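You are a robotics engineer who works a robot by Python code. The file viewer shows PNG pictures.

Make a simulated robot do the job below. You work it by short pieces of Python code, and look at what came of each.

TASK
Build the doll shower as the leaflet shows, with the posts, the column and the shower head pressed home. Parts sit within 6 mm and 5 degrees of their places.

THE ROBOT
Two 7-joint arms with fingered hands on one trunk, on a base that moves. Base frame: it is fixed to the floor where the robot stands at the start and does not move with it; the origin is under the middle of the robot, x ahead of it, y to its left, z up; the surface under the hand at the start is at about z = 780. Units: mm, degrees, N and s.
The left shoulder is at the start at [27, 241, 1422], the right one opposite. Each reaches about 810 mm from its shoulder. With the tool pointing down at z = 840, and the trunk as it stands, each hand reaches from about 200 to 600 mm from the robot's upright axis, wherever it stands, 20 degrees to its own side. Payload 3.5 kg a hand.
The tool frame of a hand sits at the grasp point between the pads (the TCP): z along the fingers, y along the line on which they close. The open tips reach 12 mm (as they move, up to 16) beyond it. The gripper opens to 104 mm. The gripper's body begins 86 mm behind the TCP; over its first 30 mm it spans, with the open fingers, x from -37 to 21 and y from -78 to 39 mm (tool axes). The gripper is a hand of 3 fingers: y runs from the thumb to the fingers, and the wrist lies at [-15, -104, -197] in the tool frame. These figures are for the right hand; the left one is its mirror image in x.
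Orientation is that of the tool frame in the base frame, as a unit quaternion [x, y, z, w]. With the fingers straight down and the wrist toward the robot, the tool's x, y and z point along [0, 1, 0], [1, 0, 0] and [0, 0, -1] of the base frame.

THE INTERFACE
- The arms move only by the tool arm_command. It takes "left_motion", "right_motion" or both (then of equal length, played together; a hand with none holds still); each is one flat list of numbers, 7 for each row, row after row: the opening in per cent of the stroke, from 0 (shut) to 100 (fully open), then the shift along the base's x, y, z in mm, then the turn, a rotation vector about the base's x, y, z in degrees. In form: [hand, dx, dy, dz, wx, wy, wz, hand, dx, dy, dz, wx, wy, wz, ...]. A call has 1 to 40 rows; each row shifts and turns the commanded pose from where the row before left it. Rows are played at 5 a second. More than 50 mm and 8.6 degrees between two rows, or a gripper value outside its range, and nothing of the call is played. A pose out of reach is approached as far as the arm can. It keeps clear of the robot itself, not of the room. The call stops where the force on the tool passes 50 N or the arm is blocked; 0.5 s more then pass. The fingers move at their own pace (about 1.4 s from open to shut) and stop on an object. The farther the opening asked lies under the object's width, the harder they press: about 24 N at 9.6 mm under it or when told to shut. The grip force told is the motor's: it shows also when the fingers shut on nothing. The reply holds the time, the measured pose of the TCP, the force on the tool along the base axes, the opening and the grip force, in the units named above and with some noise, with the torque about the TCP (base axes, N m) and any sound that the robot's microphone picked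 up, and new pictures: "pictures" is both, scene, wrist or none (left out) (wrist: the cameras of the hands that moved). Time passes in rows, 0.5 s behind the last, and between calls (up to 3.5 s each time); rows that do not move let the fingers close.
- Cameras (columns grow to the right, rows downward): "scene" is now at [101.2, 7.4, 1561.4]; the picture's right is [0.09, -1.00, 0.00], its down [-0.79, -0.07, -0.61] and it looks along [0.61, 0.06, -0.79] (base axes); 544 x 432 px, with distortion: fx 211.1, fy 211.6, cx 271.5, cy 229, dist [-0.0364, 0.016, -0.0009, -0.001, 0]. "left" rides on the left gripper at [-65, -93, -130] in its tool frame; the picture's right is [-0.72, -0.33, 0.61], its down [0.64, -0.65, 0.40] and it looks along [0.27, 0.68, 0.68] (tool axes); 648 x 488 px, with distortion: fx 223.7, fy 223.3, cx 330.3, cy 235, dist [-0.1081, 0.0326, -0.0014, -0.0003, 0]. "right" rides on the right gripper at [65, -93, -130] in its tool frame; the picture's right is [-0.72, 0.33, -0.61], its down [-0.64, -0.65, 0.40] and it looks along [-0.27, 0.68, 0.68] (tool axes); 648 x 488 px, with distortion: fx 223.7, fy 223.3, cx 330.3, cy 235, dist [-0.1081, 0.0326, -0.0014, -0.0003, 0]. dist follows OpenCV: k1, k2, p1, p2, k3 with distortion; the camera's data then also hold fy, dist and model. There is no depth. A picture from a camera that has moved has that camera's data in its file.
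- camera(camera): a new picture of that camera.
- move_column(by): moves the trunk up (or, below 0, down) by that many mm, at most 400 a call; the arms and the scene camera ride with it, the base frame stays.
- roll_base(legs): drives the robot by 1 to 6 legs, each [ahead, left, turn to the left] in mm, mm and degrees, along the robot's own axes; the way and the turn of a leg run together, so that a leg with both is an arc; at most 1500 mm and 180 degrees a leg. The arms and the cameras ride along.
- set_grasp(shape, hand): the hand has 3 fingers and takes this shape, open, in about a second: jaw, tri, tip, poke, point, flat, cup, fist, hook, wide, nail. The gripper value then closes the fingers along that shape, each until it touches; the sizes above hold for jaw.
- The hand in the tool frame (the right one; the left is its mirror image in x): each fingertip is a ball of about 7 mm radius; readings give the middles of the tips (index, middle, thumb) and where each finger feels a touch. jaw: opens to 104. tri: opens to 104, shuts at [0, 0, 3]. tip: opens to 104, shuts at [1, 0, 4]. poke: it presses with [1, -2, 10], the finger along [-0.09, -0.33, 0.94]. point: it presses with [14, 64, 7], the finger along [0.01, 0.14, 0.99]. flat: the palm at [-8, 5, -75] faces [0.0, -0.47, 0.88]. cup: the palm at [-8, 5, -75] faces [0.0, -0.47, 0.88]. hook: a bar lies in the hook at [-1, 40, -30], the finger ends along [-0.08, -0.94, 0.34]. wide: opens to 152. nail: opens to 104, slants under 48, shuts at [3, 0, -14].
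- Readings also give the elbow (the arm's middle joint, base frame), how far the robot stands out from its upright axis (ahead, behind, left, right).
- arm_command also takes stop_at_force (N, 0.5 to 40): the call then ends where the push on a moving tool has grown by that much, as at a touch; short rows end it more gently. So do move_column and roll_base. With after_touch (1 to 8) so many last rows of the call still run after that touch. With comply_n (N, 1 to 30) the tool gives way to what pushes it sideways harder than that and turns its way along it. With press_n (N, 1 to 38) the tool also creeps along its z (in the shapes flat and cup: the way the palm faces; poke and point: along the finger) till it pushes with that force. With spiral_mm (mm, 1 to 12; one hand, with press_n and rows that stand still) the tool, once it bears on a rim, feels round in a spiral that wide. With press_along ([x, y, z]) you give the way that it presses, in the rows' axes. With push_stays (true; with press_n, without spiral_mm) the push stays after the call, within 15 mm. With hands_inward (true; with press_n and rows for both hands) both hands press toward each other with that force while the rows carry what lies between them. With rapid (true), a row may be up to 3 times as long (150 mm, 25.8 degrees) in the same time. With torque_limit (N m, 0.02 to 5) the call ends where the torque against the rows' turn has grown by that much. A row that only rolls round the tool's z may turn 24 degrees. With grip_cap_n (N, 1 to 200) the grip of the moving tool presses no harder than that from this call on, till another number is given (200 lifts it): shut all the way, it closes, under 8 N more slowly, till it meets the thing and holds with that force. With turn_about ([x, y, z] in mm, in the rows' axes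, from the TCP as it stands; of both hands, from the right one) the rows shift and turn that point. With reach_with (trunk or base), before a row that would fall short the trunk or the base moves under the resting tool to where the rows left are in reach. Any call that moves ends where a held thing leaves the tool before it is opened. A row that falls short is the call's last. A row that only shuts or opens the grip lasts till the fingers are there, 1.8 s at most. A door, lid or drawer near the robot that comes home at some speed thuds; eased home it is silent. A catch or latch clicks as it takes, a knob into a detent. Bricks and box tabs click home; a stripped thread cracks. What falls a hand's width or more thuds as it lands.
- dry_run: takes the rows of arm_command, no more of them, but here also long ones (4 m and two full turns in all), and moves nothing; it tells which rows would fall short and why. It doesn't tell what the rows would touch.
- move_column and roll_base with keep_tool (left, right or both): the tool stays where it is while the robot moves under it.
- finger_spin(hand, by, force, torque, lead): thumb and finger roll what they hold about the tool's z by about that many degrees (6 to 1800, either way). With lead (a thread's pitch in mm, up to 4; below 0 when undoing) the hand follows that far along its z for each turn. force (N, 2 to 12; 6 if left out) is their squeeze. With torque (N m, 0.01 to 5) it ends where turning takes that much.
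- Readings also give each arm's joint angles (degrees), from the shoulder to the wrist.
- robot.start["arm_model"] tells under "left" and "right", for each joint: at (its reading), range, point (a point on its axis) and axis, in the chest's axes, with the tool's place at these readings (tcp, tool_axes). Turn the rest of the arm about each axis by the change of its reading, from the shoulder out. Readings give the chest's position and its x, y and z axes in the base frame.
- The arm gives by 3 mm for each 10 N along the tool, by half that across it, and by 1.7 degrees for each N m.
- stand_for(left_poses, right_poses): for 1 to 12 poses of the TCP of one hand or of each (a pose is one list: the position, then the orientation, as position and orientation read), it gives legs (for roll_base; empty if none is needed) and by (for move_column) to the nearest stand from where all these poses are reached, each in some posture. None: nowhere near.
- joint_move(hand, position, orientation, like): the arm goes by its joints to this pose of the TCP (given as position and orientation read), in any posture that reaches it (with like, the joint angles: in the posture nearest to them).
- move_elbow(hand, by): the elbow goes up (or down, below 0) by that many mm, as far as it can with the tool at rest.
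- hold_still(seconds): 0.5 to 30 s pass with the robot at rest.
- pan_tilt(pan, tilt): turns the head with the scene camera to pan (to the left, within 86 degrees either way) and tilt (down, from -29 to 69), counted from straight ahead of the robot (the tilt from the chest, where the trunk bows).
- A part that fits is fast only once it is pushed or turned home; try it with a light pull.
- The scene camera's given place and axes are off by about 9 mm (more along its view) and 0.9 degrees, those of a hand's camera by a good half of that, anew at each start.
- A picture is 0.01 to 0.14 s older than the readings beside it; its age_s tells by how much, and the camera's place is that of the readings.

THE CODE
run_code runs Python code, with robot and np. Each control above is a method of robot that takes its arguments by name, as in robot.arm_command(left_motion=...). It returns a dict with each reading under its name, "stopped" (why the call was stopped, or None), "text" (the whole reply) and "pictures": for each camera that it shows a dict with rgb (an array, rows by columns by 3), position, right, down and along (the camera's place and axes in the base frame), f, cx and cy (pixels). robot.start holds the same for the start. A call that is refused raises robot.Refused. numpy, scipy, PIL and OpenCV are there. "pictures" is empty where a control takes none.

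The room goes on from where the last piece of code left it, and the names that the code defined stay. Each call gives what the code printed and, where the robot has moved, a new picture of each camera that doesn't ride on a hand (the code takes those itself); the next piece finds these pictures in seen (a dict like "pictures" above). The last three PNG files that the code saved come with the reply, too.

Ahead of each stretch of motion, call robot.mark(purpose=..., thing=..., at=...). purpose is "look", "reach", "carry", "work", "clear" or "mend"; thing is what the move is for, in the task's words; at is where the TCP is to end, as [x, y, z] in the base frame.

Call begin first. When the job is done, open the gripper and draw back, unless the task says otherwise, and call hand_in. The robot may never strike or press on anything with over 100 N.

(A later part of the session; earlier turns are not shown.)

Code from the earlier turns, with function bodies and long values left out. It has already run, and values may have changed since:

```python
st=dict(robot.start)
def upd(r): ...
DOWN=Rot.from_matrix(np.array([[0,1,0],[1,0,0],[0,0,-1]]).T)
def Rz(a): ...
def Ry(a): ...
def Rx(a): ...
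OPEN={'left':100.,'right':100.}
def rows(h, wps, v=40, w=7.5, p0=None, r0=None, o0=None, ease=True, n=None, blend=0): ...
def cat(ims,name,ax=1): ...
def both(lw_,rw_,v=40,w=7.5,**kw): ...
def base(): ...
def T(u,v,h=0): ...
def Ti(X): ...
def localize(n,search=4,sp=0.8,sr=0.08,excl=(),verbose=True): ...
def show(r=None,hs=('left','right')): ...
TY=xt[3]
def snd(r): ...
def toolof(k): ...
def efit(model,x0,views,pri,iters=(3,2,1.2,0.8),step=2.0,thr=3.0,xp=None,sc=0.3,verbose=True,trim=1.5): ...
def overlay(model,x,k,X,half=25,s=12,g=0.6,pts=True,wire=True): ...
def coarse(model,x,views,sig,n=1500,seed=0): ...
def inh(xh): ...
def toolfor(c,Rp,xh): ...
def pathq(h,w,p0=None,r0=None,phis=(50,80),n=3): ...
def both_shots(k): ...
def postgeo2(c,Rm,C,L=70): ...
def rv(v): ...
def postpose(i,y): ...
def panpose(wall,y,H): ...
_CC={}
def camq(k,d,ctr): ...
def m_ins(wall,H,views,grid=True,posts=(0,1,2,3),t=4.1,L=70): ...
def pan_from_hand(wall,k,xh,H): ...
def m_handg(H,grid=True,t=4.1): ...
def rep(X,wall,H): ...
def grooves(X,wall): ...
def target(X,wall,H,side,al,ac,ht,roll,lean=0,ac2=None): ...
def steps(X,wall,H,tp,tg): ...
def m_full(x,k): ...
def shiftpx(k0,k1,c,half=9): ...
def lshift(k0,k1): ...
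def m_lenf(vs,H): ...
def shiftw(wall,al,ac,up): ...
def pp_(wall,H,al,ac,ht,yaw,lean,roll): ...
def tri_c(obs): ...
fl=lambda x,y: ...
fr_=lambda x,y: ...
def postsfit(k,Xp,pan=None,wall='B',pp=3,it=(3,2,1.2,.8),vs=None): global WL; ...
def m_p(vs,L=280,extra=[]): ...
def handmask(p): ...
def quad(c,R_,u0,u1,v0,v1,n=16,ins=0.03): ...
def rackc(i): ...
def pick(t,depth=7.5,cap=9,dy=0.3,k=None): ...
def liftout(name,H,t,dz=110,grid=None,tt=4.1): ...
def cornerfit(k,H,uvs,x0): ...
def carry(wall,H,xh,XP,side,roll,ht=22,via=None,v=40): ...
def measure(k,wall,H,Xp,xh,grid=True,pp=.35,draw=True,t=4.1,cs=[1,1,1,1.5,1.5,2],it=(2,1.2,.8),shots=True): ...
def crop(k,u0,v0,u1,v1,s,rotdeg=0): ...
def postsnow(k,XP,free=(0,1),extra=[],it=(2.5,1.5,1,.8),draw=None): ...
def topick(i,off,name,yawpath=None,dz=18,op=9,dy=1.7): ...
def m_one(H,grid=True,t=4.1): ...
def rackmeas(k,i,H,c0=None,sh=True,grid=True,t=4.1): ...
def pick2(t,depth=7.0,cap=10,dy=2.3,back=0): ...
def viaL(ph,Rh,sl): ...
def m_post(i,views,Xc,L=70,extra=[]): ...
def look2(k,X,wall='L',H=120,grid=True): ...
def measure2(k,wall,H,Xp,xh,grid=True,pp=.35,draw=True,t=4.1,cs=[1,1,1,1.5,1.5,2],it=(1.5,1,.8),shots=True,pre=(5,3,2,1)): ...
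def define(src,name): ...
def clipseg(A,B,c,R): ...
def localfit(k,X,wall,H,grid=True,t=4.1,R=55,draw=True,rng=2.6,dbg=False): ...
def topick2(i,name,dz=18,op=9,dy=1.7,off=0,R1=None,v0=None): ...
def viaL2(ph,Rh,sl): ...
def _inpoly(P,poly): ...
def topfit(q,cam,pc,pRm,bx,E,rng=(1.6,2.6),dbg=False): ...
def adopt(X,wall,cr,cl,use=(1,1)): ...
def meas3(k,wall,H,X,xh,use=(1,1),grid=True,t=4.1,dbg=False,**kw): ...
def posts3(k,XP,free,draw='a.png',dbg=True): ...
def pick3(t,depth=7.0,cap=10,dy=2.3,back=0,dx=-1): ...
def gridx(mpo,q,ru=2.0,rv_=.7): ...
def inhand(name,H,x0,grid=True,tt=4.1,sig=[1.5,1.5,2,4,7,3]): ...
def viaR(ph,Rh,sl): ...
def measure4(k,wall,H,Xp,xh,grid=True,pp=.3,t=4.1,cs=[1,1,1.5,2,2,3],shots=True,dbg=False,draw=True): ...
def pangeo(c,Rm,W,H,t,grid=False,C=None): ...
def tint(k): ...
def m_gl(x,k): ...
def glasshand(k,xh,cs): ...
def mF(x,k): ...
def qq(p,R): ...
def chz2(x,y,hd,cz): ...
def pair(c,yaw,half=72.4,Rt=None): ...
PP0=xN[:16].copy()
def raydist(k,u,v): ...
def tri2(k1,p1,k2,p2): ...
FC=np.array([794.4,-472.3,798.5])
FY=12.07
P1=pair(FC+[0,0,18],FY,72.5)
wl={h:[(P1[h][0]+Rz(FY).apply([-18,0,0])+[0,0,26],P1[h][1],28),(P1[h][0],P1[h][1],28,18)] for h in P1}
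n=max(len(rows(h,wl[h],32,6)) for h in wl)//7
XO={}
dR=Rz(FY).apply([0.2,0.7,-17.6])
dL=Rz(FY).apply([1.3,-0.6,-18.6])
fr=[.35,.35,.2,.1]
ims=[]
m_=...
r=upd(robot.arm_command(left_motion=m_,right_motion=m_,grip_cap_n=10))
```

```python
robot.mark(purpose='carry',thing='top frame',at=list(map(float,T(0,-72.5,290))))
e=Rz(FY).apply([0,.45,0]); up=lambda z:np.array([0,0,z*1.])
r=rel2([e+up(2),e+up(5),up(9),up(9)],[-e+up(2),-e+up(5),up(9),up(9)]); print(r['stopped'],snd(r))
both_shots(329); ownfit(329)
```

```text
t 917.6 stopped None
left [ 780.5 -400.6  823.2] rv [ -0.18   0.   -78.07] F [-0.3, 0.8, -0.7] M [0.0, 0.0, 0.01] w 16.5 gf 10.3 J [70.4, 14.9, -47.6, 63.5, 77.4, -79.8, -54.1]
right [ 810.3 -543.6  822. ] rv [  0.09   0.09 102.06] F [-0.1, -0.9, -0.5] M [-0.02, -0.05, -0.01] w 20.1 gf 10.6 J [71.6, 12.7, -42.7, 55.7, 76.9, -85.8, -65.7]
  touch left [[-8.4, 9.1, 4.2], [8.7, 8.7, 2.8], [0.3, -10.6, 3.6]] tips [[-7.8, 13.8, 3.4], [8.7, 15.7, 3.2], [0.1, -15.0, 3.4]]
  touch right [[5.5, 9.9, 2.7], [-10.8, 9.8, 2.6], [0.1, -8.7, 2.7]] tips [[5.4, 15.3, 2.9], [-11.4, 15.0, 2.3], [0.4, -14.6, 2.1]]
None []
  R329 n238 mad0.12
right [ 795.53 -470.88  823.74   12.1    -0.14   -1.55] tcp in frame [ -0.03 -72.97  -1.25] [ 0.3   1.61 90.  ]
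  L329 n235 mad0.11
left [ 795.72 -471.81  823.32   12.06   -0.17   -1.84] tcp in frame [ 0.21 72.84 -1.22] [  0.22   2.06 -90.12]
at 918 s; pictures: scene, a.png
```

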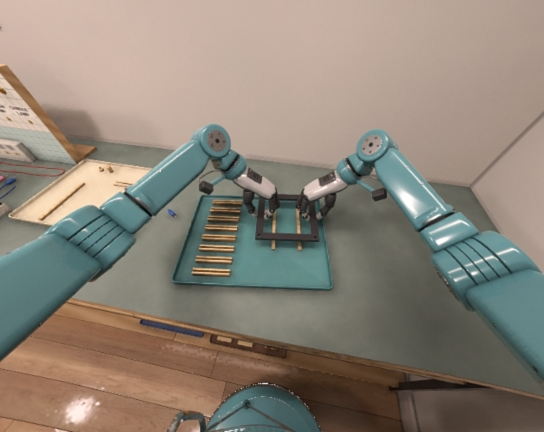

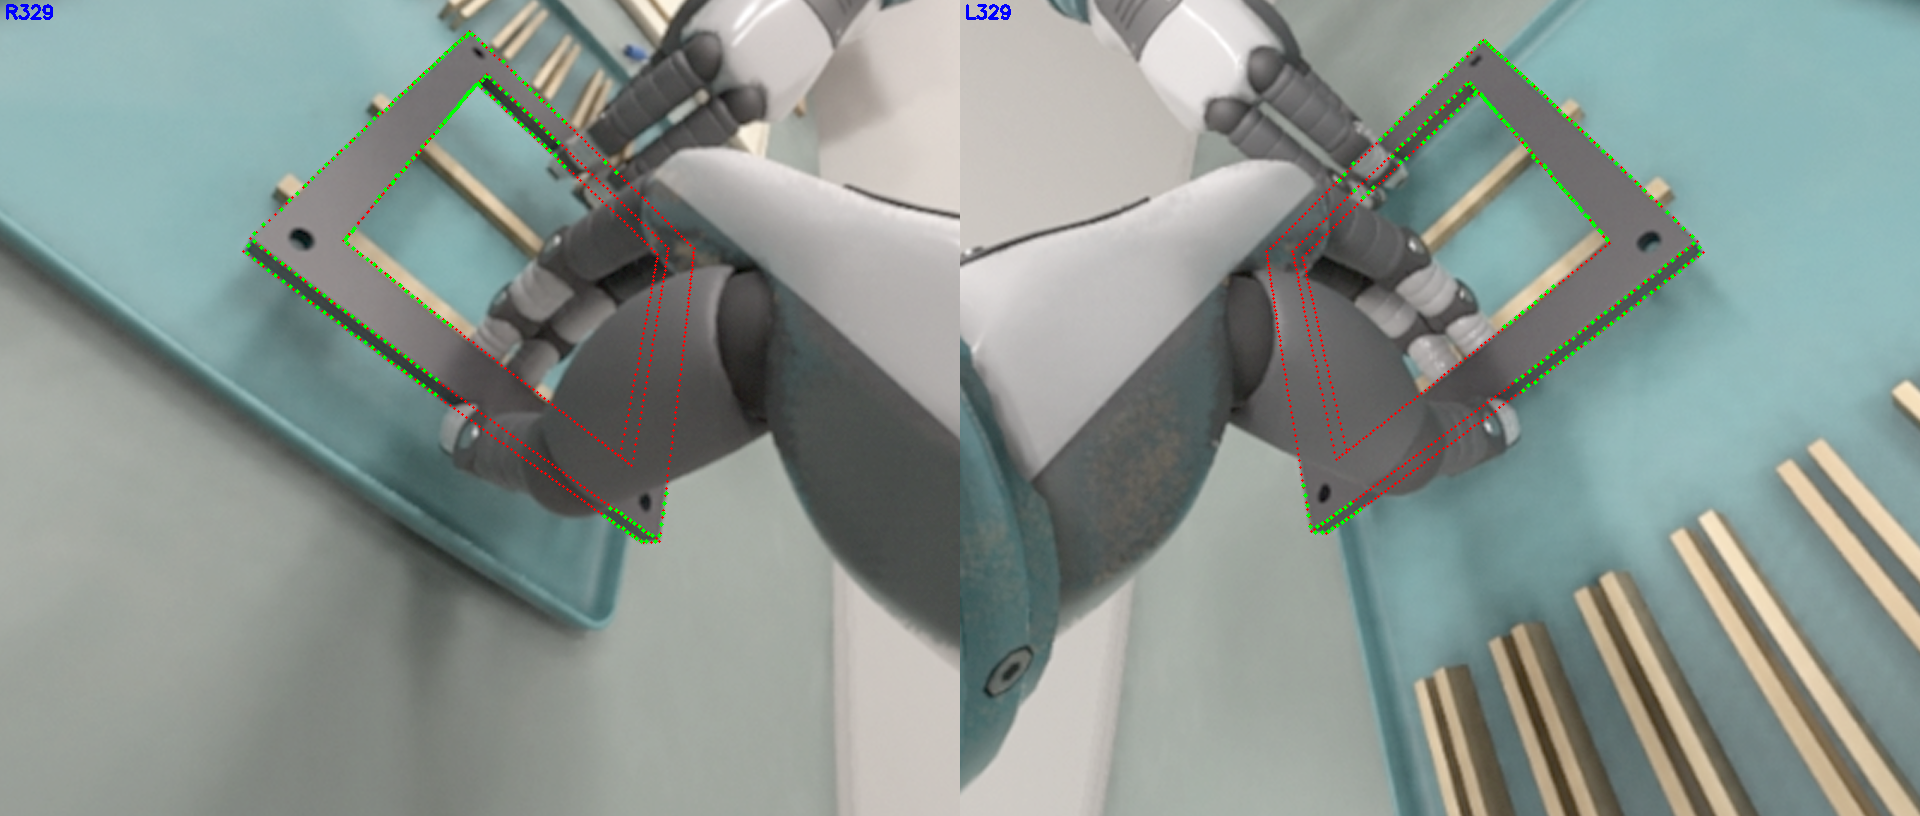

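```python
b=base(); d=Rz(b[2]).apply([-140,0,0])+[0,0,48]
fr=np.array([.3,.7,1,1,1,1,1,1,.7,.3]); fr/=fr.sum(); fz=np.array([.8,1,1,1,1,.8,.6,.4,.3,.1]); fz/=fz.sum()
S_=[np.r_[d[:2]*f,d[2]*g] for f,g in zip(fr,fz)]
r=rel2(S_,S_); print(r['stopped'],snd(r))
both_shots(330); ownfit(330)
```

```text
t 920.1 stopped None
left [ 642.4 -422.2  872.3] rv [ -0.26   0.09 -78.07] F [-0.3, 0.5, -0.5] M [-0.03, 0.02, -0.02] w 16.5 gf 9.9 J [59.4, 29.3, -45.4, 110.2, 76.1, -84.8, -24.9]
right [ 670.7 -564.9  871.3] rv [  0.19   0.19 102.06] F [0.1, -0.7, -0.6] M [0.04, 0.01, 0.0] w 20.0 gf 10.5 J [57.0, 27.5, -39.1, 106.2, 78.6, -91.3, -35.7]
  touch left [[-7.2, 8.2, 4.1], [8.3, 10.5, 2.6], [-0.3, -9.0, 3.4]] tips [[-7.8, 13.8, 3.4], [8.7, 15.7, 3.2], [0.1, -15.0, 3.4]]
  touch right [[4.9, 10.1, 3.2], [-11.2, 10.0, 2.5], [-0.3, -8.8, 2.2]] tips [[5.4, 15.3, 2.9], [-11.4, 15.0, 2.3], [0.4, -14.6, 2.1]]
None []
  R330 n197 mad0.08
right [ 656.94 -492.16  872.39   11.98    0.03   -1.47] tcp in frame [ -0.   -72.79  -1.5 ] [ 0.17  1.54 90.08]
  L330 n221 mad0.09
left [ 656.72 -493.34  871.14   11.84    0.07   -1.76] tcp in frame [ 0.08 72.89 -1.24] [ -0.02   2.03 -89.92]
at 920 s; pictures: scene, a.png
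```

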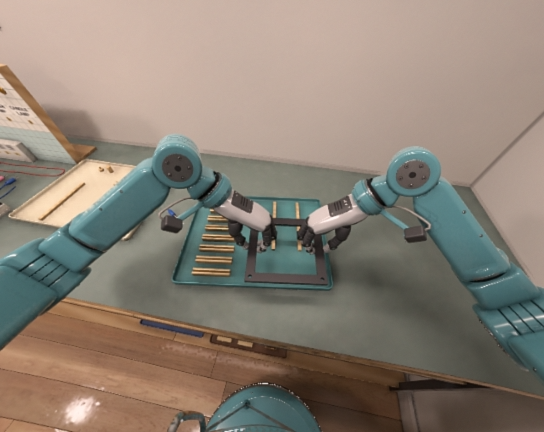

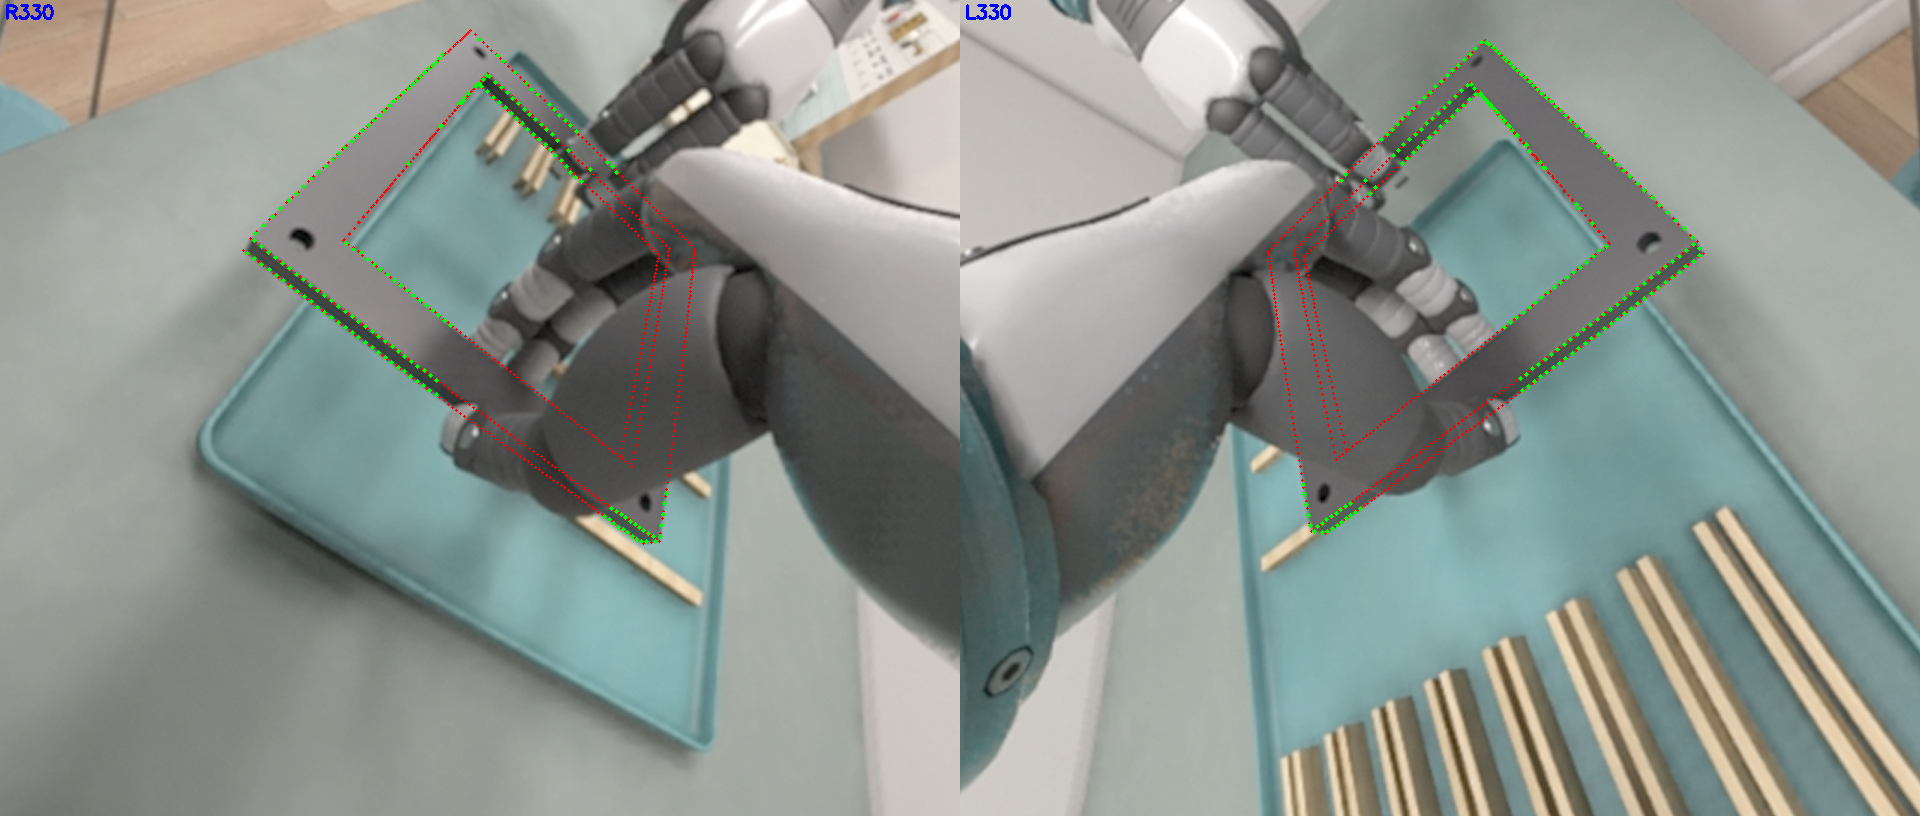

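```python
r=upd(robot.move_column(by=280)); print(r['stopped'],snd(r)); show(); print(st['chest position'],st['stands out'],st['left_elbow'],st['right_elbow'])
both_shots(331); ownfit(331)
```

```text
None []
t 924.1 stopped None
left [ 641.7 -422.3 1151.1] rv [ -0.18   0.18 -78.07] F [-0.4, 1.3, -0.1] M [0.0, 0.02, 0.01] w 16.4 gf 10.2 J [55.1, 24.3, -46.5, 92.8, 77.9, -84.0, -35.2]
right [ 673.6 -565.  1151.3] rv [  0.09   0.09 102.06] F [-0.3, -1.3, -0.2] M [0.03, -0.04, 0.02] w 19.7 gf 9.4 J [54.6, 23.2, -42.2, 87.7, 80.0, -89.6, -45.8]
  touch left [[-8.5, 9.1, 3.7], [9.4, 9.0, 2.4], [0.6, -9.6, 2.8]] tips [[-7.8, 13.8, 3.4], [8.7, 15.7, 3.2], [0.1, -15.0, 3.4]]
  touch right [[6.2, 10.1, 3.2], [-11.0, 10.0, 4.5], [-0.1, -8.8, 2.7]] tips [[5.8, 15.0, 3.5], [-10.8, 14.3, 4.0], [0.4, -14.6, 2.1]]
[214.1, -553.8, 1402.3] [532.0, 240.0, 422.0, 418.0] [418.5, -168.7, 1251.5] [524.2, -845.3, 1248.5]
  R331 n247 mad0.09
right [ 656.15 -492.28 1149.67   12.18   -0.04    0.09] tcp in frame [ -0.24 -73.    -0.94] [ 0.25  0.06 89.98]
  L331 n239 mad0.10
left [ 657.09 -493.75 1151.25   12.04   -0.24   -0.2 ] tcp in frame [-0.17 72.77 -1.31] [  0.25   0.43 -90.23]
at 924 s; pictures: scene, a.png
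```

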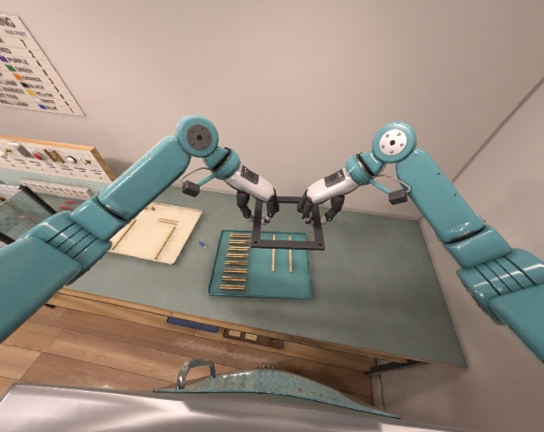

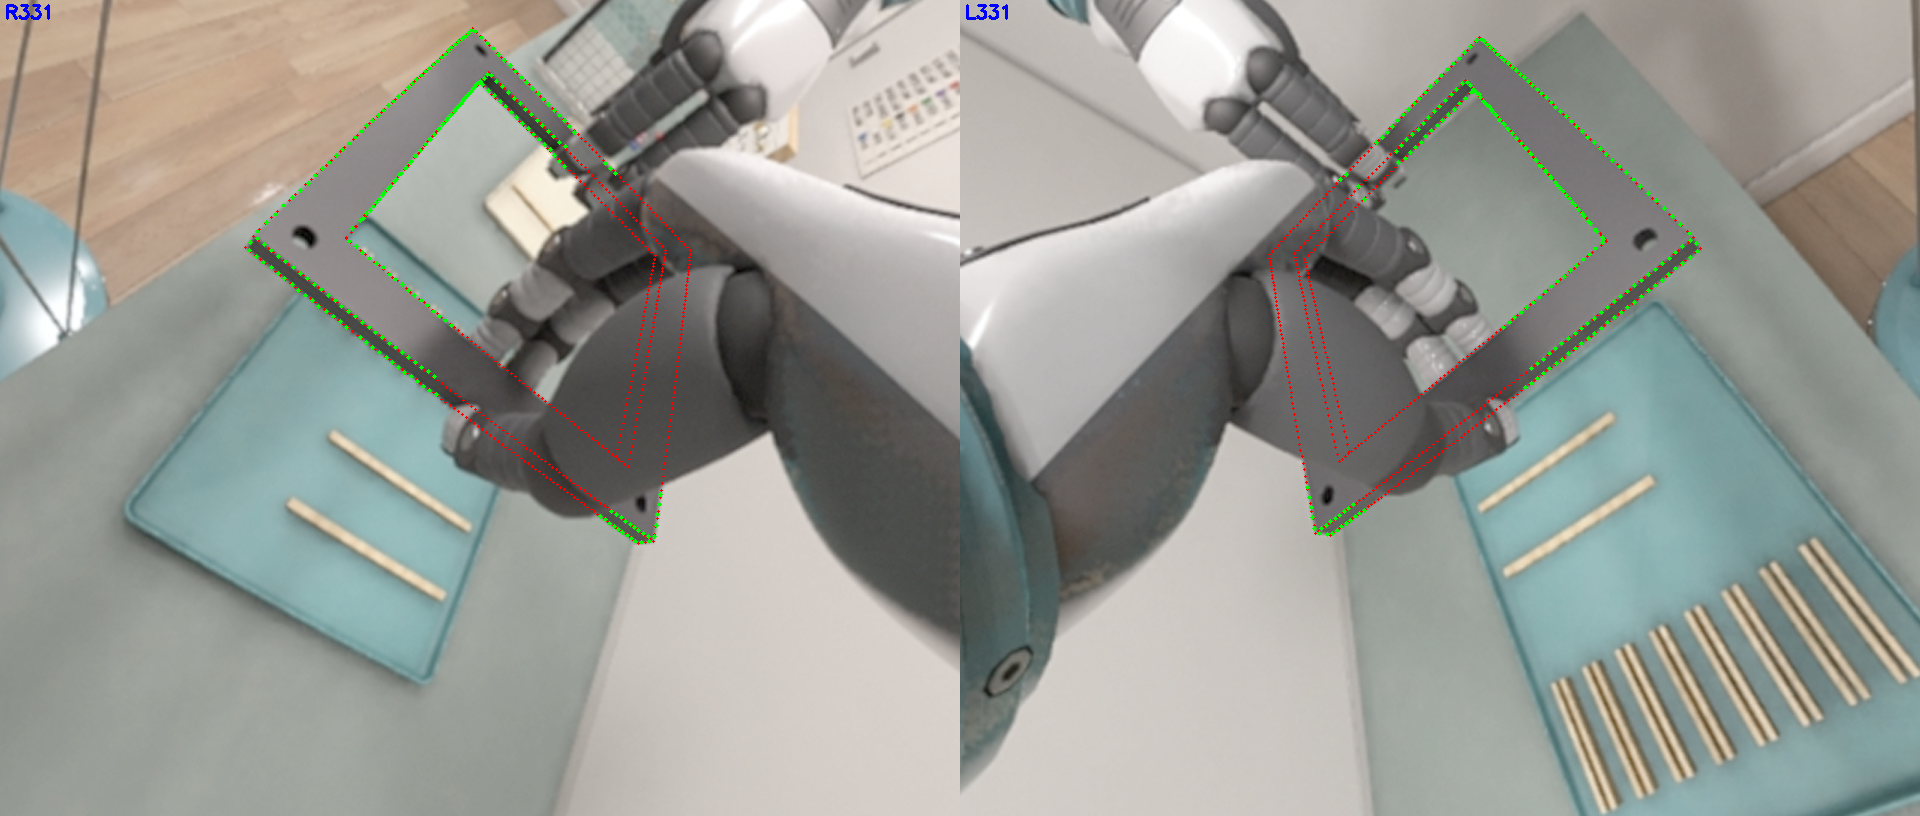

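```python
b=base(); fc=(XO['right'][:3]+XO['left'][:3])/2; fy=(XO['right'][3]+XO['left'][3])/2
off=Rz(-b[2]).apply(fc-[b[0],b[1],0]); hd=TY+0.2-(fy-b[2]); tb=T(-.25,-.5,0)[:2]-Rz(hd).apply(off)[:2]; print(off,hd,tb)
lg=legsto([(tb[0],tb[1],hd)]); print(lg)
r=upd(robot.roll_base(legs=lg)); print(base(),r['stopped'],snd(r)); show(); print(st['stands out'])
both_shots(332)
for q in ['R332','L332']: localize(q,search=8); _CC.pop(q,None)
ownfit(332)
for h in XO: print(np.round(Ti(XO[h][:3]),2))
```

```text
[ 454.21   -6.81 1150.46] 2.5454879926364873 [ 98.62 409.18]
[[-13.823334070172917, 969.7504940870513, -6.054512007363512]]
[ 98.  404.5   2.5] None []
t 929.6 stopped None
left [ 544.8  486.4 1151.7] rv [ -0.18   0.   -84.38] F [0.7, 0.1, -0.3] M [0.01, 0.02, 0.03] w 17.3 gf 10.4 J [55.3, 24.3, -46.5, 92.8, 77.9, -84.1, -35.2]
right [ 559.1  340.4 1151.4] rv [ 0.18  0.   95.84] F [-0.7, -1.1, -1.1] M [0.01, -0.03, 0.0] w 17.4 gf 9.7 J [54.7, 23.3, -42.2, 87.8, 80.0, -89.6, -45.7]
  touch left [[-8.5, 10.5, 3.4], [8.8, 10.2, 2.8], [-0.6, -9.0, 2.7]] tips [[-7.8, 13.8, 3.4], [8.7, 15.7, 3.2], [0.1, -15.0, 3.4]]
  touch right [[5.6, 9.7, 3.4], [-10.7, 8.7, 3.8], [-0.4, -9.4, 3.2]] tips [[5.8, 15.0, 3.5], [-10.8, 14.3, 4.0], [-0.2, -14.7, 3.0]]
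[532.0, 240.0, 421.0, 418.0]
loc R332 45 med 0.09 [ 0.22  1.    0.23 -0.12  0.06  0.02] sd [0.53 0.56 0.46]
loc L332 104 med 0.12 [ 0.09 -0.76  0.94 -0.   -0.01 -0.1 ] sd [0.26 0.19 0.16]
  R332 n251 mad0.09
right [ 552.64  414.36 1151.04    5.37    0.27    0.04] tcp in frame [ -1.2  -72.17  -0.  ] [-0.1   0.04 90.46]
  L332 n231 mad0.11
left [ 552.21  412.71 1151.33    5.44    0.34   -0.11] tcp in frame [-0.29 74.16 -1.02] [ -0.22   0.25 -89.85]
[ -1.13  -8.64 348.47]
[ -1.73 -10.24 348.75]
at 930 s; pictures: scene, a.png
```

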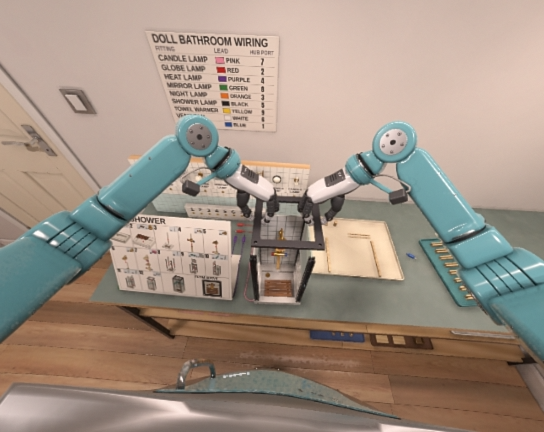

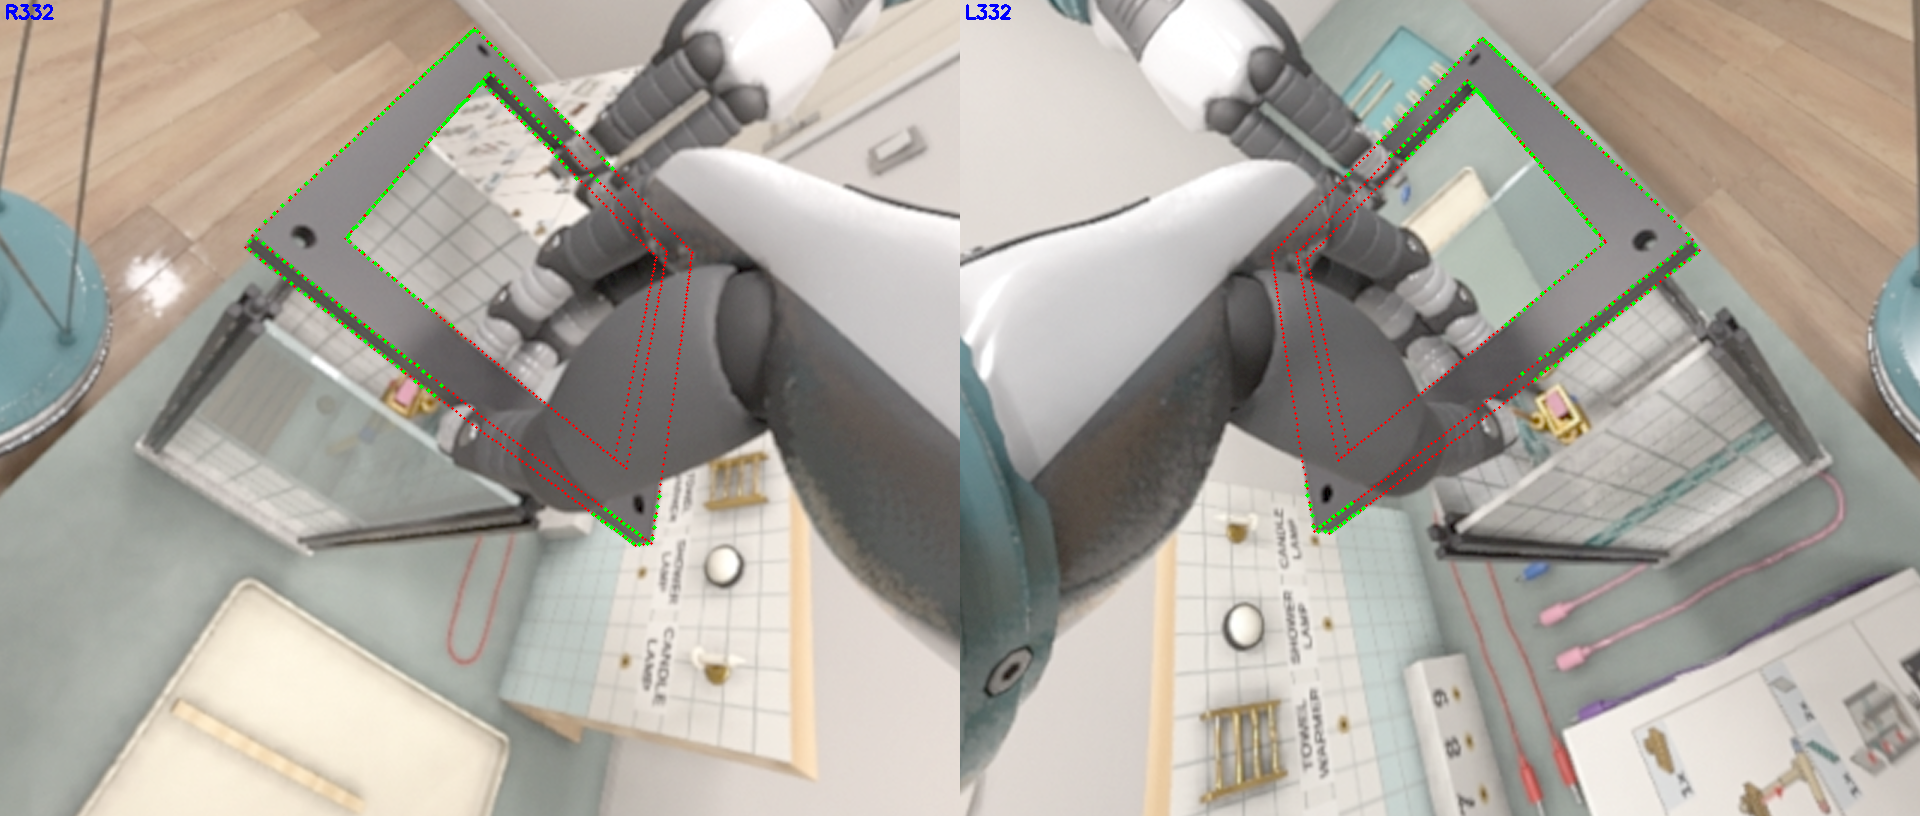

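```python
define('''
def fpose(y):
    Rm=RTm@(Rz(y[3])*Rx(y[4])*Ry(y[5])).as_matrix(); return T(y[0],y[1],y[2]),Rm   # middle of the BOTTOM face
PN=['BL','BR','FL','FR']
def holes(x):
    c,Rm=fpose(x[16:22]); o=[]
    for i in range(4):
        pc,pR=postpose(i,x[4*i:4*i+4]); d=RTm.T@(c+Rm@np.r_[PUV[i],0]-(pc+pR[:,2]*PP)); o.append(d)
    return np.array(o)
def mFP(vs,L=110):
    def m(x,q):
        j=vs.index(q); cam=camq(q,x[22+6*j:28+6*j],T(0,0,285)); C=cam['position']; c,Rm=fpose(x[16:22])
        a,b,pol,bx=framegeo(c+Rm[:,2]*7,Rm,82,63,7); A=[a];B=[b]; bx=list(bx)
        for i in range(4):
            a,b,b_=postgeo2(*postpose(i,x[4*i:4*i+4]),C,L); bx+=b_
            if (i in (1,3))==(q[0]=='R'): A.append(a);B.append(b)
        A=np.vstack(A); return cam,A,np.vstack(B),[0]*len(A),bx
    return m
def framepost(k,Pp,pp=.3,shots=True,draw='a.png',it=(2,1.4,1,.8),cs=[.5,.5,.4,.07,.07,.07],own=(3,2,1.2,.8)):
    vs=['R%d'%k,'L%d'%k]
    if shots: both_shots(k)
    for q in vs: DV.pop(q,None)
    ownfit(k,draw=None,it=own); ys=[]
    for q,h in zip(vs,('right','left')):
        ca=dict(cal(q)); localize(q,verbose=False); _CC.pop(q,None); cb=cal(q); Q=Rc(cb)@Rc(ca).T; x=XO[h]
        Rm=Q@(Rz(x[3])*Rx(x[4])*Ry(x[5])).as_matrix(); c=cb['position']+Q@(x[:3]-ca['position'])-Rm[:,2]*7
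        ys.append(np.r_[Ti(c),Rot.from_matrix(RTm.T@Rm).as_euler('ZXY',degrees=True)])
    print('by localize',np.round(ys,2).tolist())
    y=np.mean(ys,0); cams=[]
    for y1 in ys:
        c1,R1=fpose(y1); c2,R2=fpose(y); Q=R2@R1.T; ct=T(0,0,285); cams+=list(c2-ct-Q@(c1-ct))+list(np.degrees(Rot.from_matrix(Q).as_rotvec()))
    m=mFP(vs); x0=np.r_[Pp[:16],y,cams]; xp=np.r_[Pp[:16],y,np.zeros(12)]
    pp=np.ones(4)*pp
    x=efit(m,x0,vs,np.r_[np.ravel([[p,p,.08,.6] for p in pp]),3,3,3,2,2,2,cs,cs],iters=it,step=1.5,trim=1.0,xp=xp)
    print('posts',np.round(x[:16].reshape(4,4),2).tolist()); print('frame',np.round(x[16:22],2),'cams',np.round(x[22:],2).tolist())
    for n,d in zip(PN,holes(x)): print('  hole-pin',n,'du %.2f dv %.2f gap %.2f'%tuple(d))
    if draw:
        ims=[]
        for q,i in ((vs[1],0),(vs[0],1),(vs[1],2),(vs[0],3)):
            pc=postpose(i,x[4*i:4*i+4])[0]; ims.append(overlay(m,x,q,pc+[0,0,min(6,(x[18]-283.5)/2+2)],(38,27),12,.55,True))
        cat([np.hstack(ims[:2]),np.hstack(ims[2:])],draw,0)
    return x
''','framepost')
PP0[2:16:4]=0
xA=framepost(332,PP0,shots=False)
```

```text
R332 n251 mad0.09
right [ 551.28  414.87 1151.52    5.47    0.32    0.1 ] tcp in frame [ -0.03 -72.81  -0.42] [-0.15 -0.01 90.36]
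  L332 n231 mad0.11
left [ 552.32  413.83 1151.67    5.36    0.38   -0.16] tcp in frame [-0.6  73.05 -1.41] [ -0.26   0.31 -89.77]
by localize [[-1.13, -8.6, 341.51, -0.5, 0.28, 0.04], [-1.73, -10.22, 341.74, -0.42, 0.35, -0.1]]
  R332 n605 mad0.11 L332 n570 mad0.11
posts [[0.42, 0.72, 0.02, 1.84], [-0.2, -0.25, 0.0, -1.91], [-0.77, 0.35, 0.0, -3.47], [-0.58, -2.54, -0.02, 0.33]]
frame [ -1.13  -9.89 341.57  -0.48   0.28   0.01] cams [0.22, -1.31, 0.07, -0.01, -0.06, -0.01, 0.52, 0.25, -0.23, -0.08, 0.05, -0.02]
  hole-pin BL du -0.96 dv -11.23 gap 50.88
  hole-pin BR du -1.52 dv -10.23 gap 50.20
  hole-pin FL du 0.26 dv -9.65 gap 50.93
  hole-pin FR du -1.13 dv -6.68 gap 50.25
at 930 s; pictures: a.png
```

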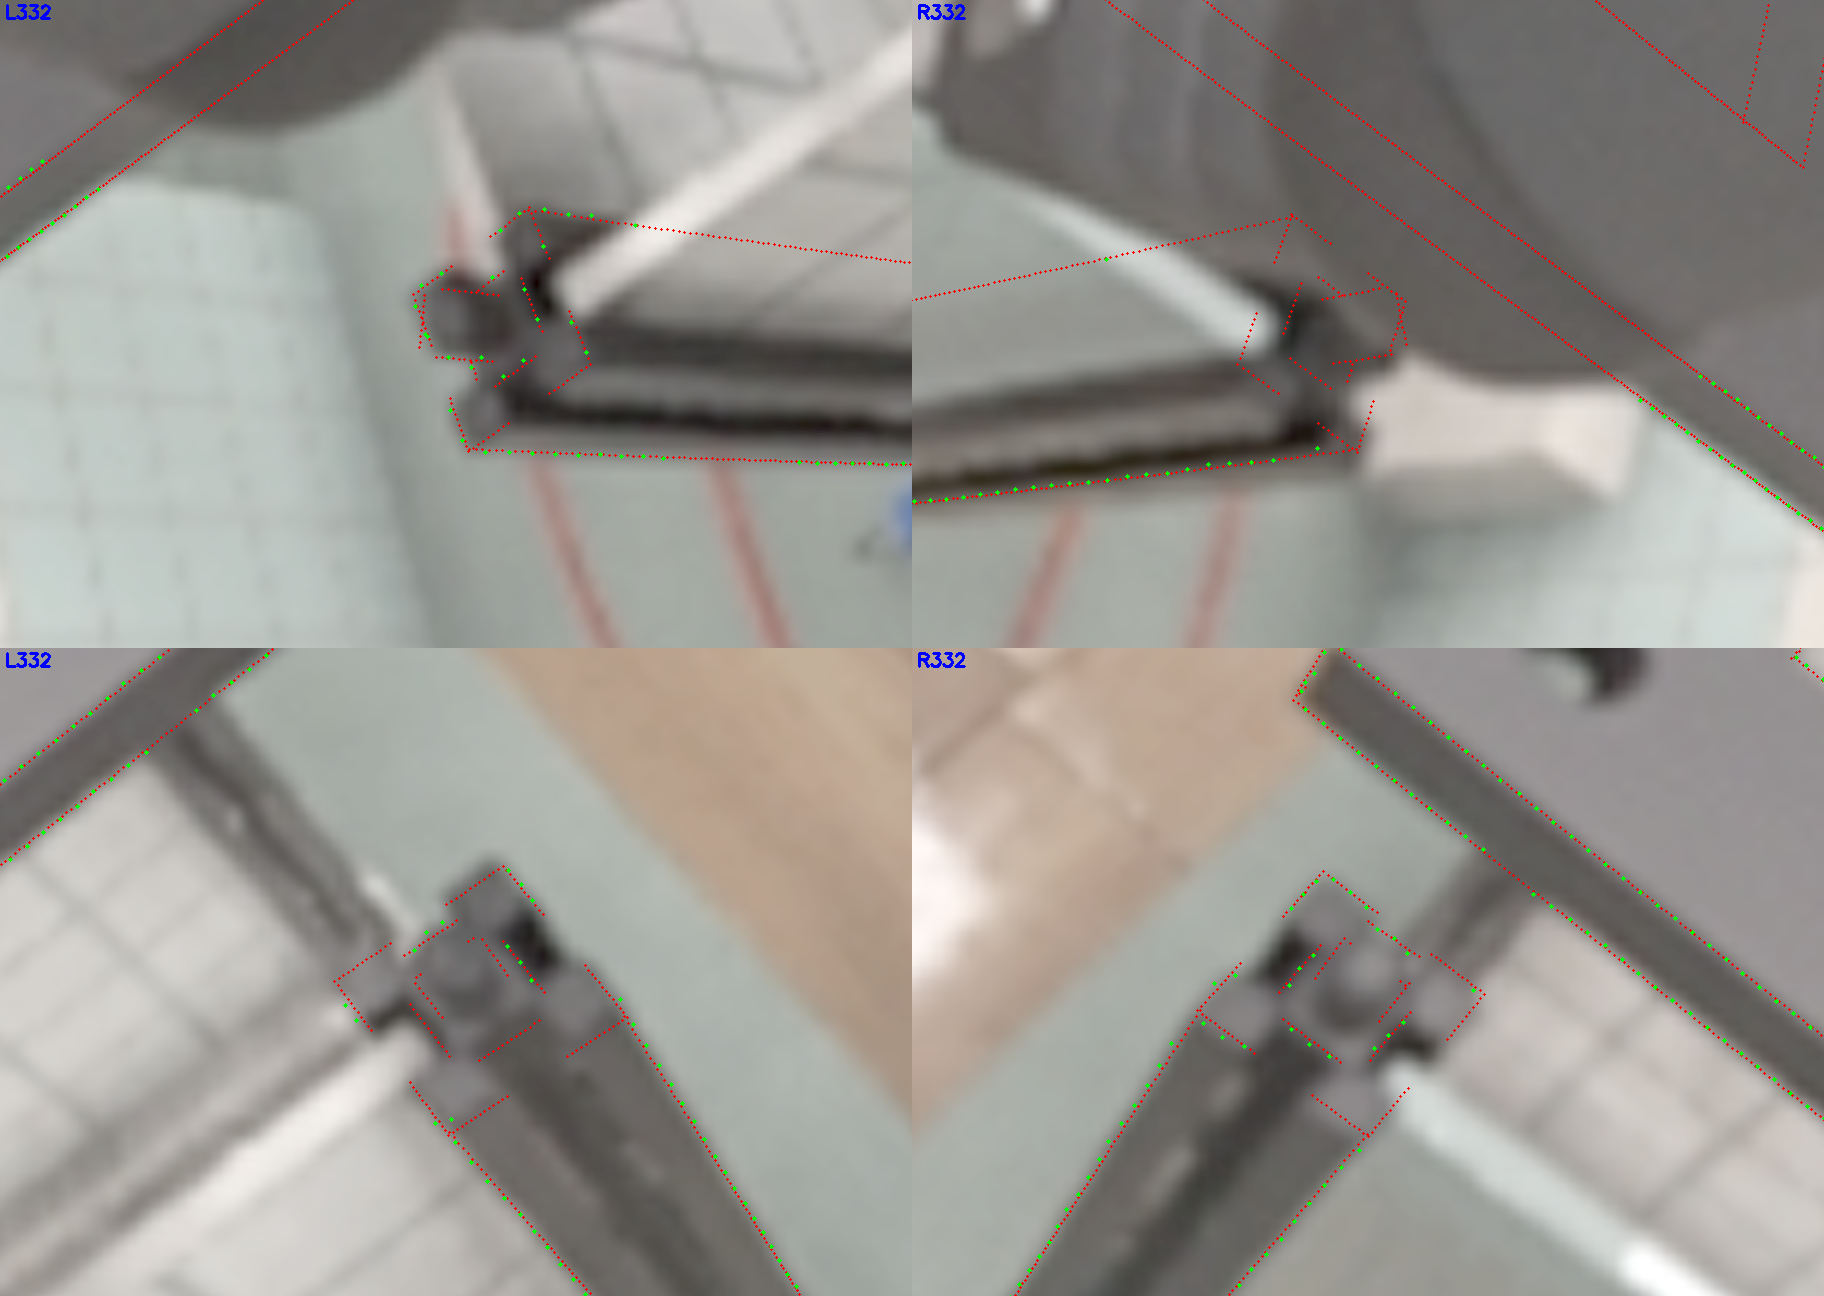

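```python
define('''
def wallbx():
    return [(T(0,72,140),RTm,[66,2,141]),(T(0,-72.8,140),RTm,[66,2,141]),(T(72,0,140),RTm,[2,66,141])]
def mFP(vs,L=110):
    def m(x,q):
        j=vs.index(q); cam=camq(q,x[22+6*j:28+6*j],T(0,0,285)); C=cam['position']; c,Rm=fpose(x[16:22])
        a,b,pol,bx=framegeo(c+Rm[:,2]*7,Rm,82,63,7); A=[a];B=[b]; bx=list(bx)+wallbx()
        for i in range(4):
            a,b,b_=postgeo2(*postpose(i,x[4*i:4*i+4]),C,L); bx+=b_
            if (i in (1,3))==(q[0]=='R'): A.append(a);B.append(b)
        A=np.vstack(A); return cam,A,np.vstack(B),[0]*len(A),bx
    return m
def movef(y0,y1,fl,fz=None,rigid=(1,.5,1)):
    """rows for both hands that take the frame from y0 to y1; fl, fz: shares of the sideways and vertical way per row"""
    fl=np.array(fl,float)/np.sum(fl); fz=fl if fz is None else np.array(fz,float)/np.sum(fz); (c0,R0),(c1,R1)=fpose(y0),fpose(y1); out={}
    w=RTm@np.array([(y1[4]-y0[4])*rigid[1],(y1[5]-y0[5])*rigid[2],(y1[3]-y0[3])*rigid[0]])
    for h,s in (('left',1),('right',-1)):
        g=np.array([0,s*72.8,3.5]); d=c1+R1@g-c0-R0@g
        out[h]=[np.r_[d[:2]*a,d[2]*b,w*a] for a,b in zip(fl,fz)]; print(h,'uvh',np.round(RTm.T@d,2),np.round(w,2))
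    return out['left'],out['right']
''','movef')
xA=framepost(332,PP0,shots=False,draw=None)
y1=np.array([-.25,.3,291+5+2.8,.2,-2.2,xA[21]])
Sl,Sr=movef(xA[16:22],y1,[.6,1,1,1,.5,0,0],[.5,1,1,1,1,.8,.4])
r=rel2(Sl,Sr); print(r['stopped'],snd(r))
xB=framepost(333,PP0)
```

```text
R332 n251 mad0.09
right [ 551.28  414.87 1151.52    5.47    0.32    0.1 ] tcp in frame [ -0.03 -72.81  -0.42] [-0.15 -0.01 90.36]
  L332 n231 mad0.11
left [ 552.32  413.84 1151.68    5.36    0.38   -0.16] tcp in frame [-0.6  73.04 -1.41] [ -0.26   0.3  -89.77]
by localize [[-1.13, -8.6, 341.51, -0.5, 0.28, 0.04], [-1.73, -10.21, 341.75, -0.42, 0.35, -0.1]]
  R332 n604 mad0.11 L332 n567 mad0.11
posts [[0.42, 0.72, 0.02, 1.84], [-0.21, -0.25, 0.0, -1.92], [-0.76, 0.35, 0.0, -3.47], [-0.58, -2.54, -0.02, 0.33]]
frame [ -1.12  -9.89 341.57  -0.48   0.28   0.01] cams [0.22, -1.31, 0.07, -0.01, -0.06, -0.01, 0.52, 0.25, -0.23, -0.08, 0.05, -0.02]
  hole-pin BL du -0.96 dv -11.23 gap 50.88
  hole-pin BR du -1.51 dv -10.23 gap 50.20
  hole-pin FL du 0.26 dv -9.65 gap 50.93
  hole-pin FR du -1.13 dv -6.68 gap 50.25
left uvh [  0.02  10.29 -45.92] [-1.23 -0.13  0.68]
right uvh [  1.73  10.39 -39.62] [-1.23 -0.13  0.68]
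t 931.4 stopped None
left [ 545.   495.7 1106.3] rv [ -0.8   -0.8  -84.15] F [-0.1, 0.7, 0.0] M [-0.07, 0.03, 0.03] w 16.2 gf 10.3 J [49.8, 26.0, -46.7, 91.3, 76.7, -79.3, -40.4]
right [ 560.   350.5 1110.6] rv [-1.01  1.01 96.42] F [-0.4, -0.5, -1.2] M [-0.05, 0.0, 0.01] w 17.1 gf 10.8 J [52.3, 21.3, -44.9, 84.5, 76.7, -86.4, -48.9]
  touch left [[-7.8, 9.1, 4.5], [9.1, 8.9, 3.6], [0.5, -10.6, 3.2]] tips [[-7.8, 13.8, 3.4], [8.9, 15.3, 2.9], [0.1, -15.0, 3.4]]
  touch right [[6.3, 9.8, 2.8], [-11.0, 10.2, 3.7], [-0.3, -9.4, 3.2]] tips [[5.8, 15.0, 3.5], [-10.8, 14.3, 4.0], [-0.2, -14.7, 3.0]]
None []
  R333 n227 mad0.11
right [ 552.39  424.5  1108.5     5.99   -1.7     1.14] tcp in frame [ -0.05 -73.21  -0.15] [ 0.45 -1.07 90.42]
  L333 n194 mad0.13
left [ 552.87  423.92 1109.24    6.24   -2.      1.19] tcp in frame [-0.57 72.78 -1.05] [  0.89  -0.95 -90.16]
by localize [[-0.31, 1.84, 298.22, 0.12, -1.71, 1.15], [-0.83, 0.39, 298.43, 0.36, -1.89, 1.19]]
  R333 n533 mad0.11 L333 n497 mad0.14
posts [[0.15, 0.74, 0.0, 1.8], [0.05, -0.61, 0.0, -1.97], [-0.55, 0.52, 0.0, -3.56], [-1.0, -2.1, -0.0, 0.09]]
frame [ -0.11   0.18 298.38   0.29  -1.86   1.31] cams [0.39, -1.5, 0.09, -0.05, -0.04, 0.07, 0.73, -0.24, -0.12, -0.01, 0.03, -0.01]
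  hole-pin BL du -0.65 dv -0.31 gap 3.40
  hole-pin BR du 0.18 dv 1.15 gap 8.07
  hole-pin FL du 0.11 dv -0.70 gap 6.69
  hole-pin FR du 1.30 dv 2.06 gap 11.36
at 931 s; pictures: scene, a.png
```

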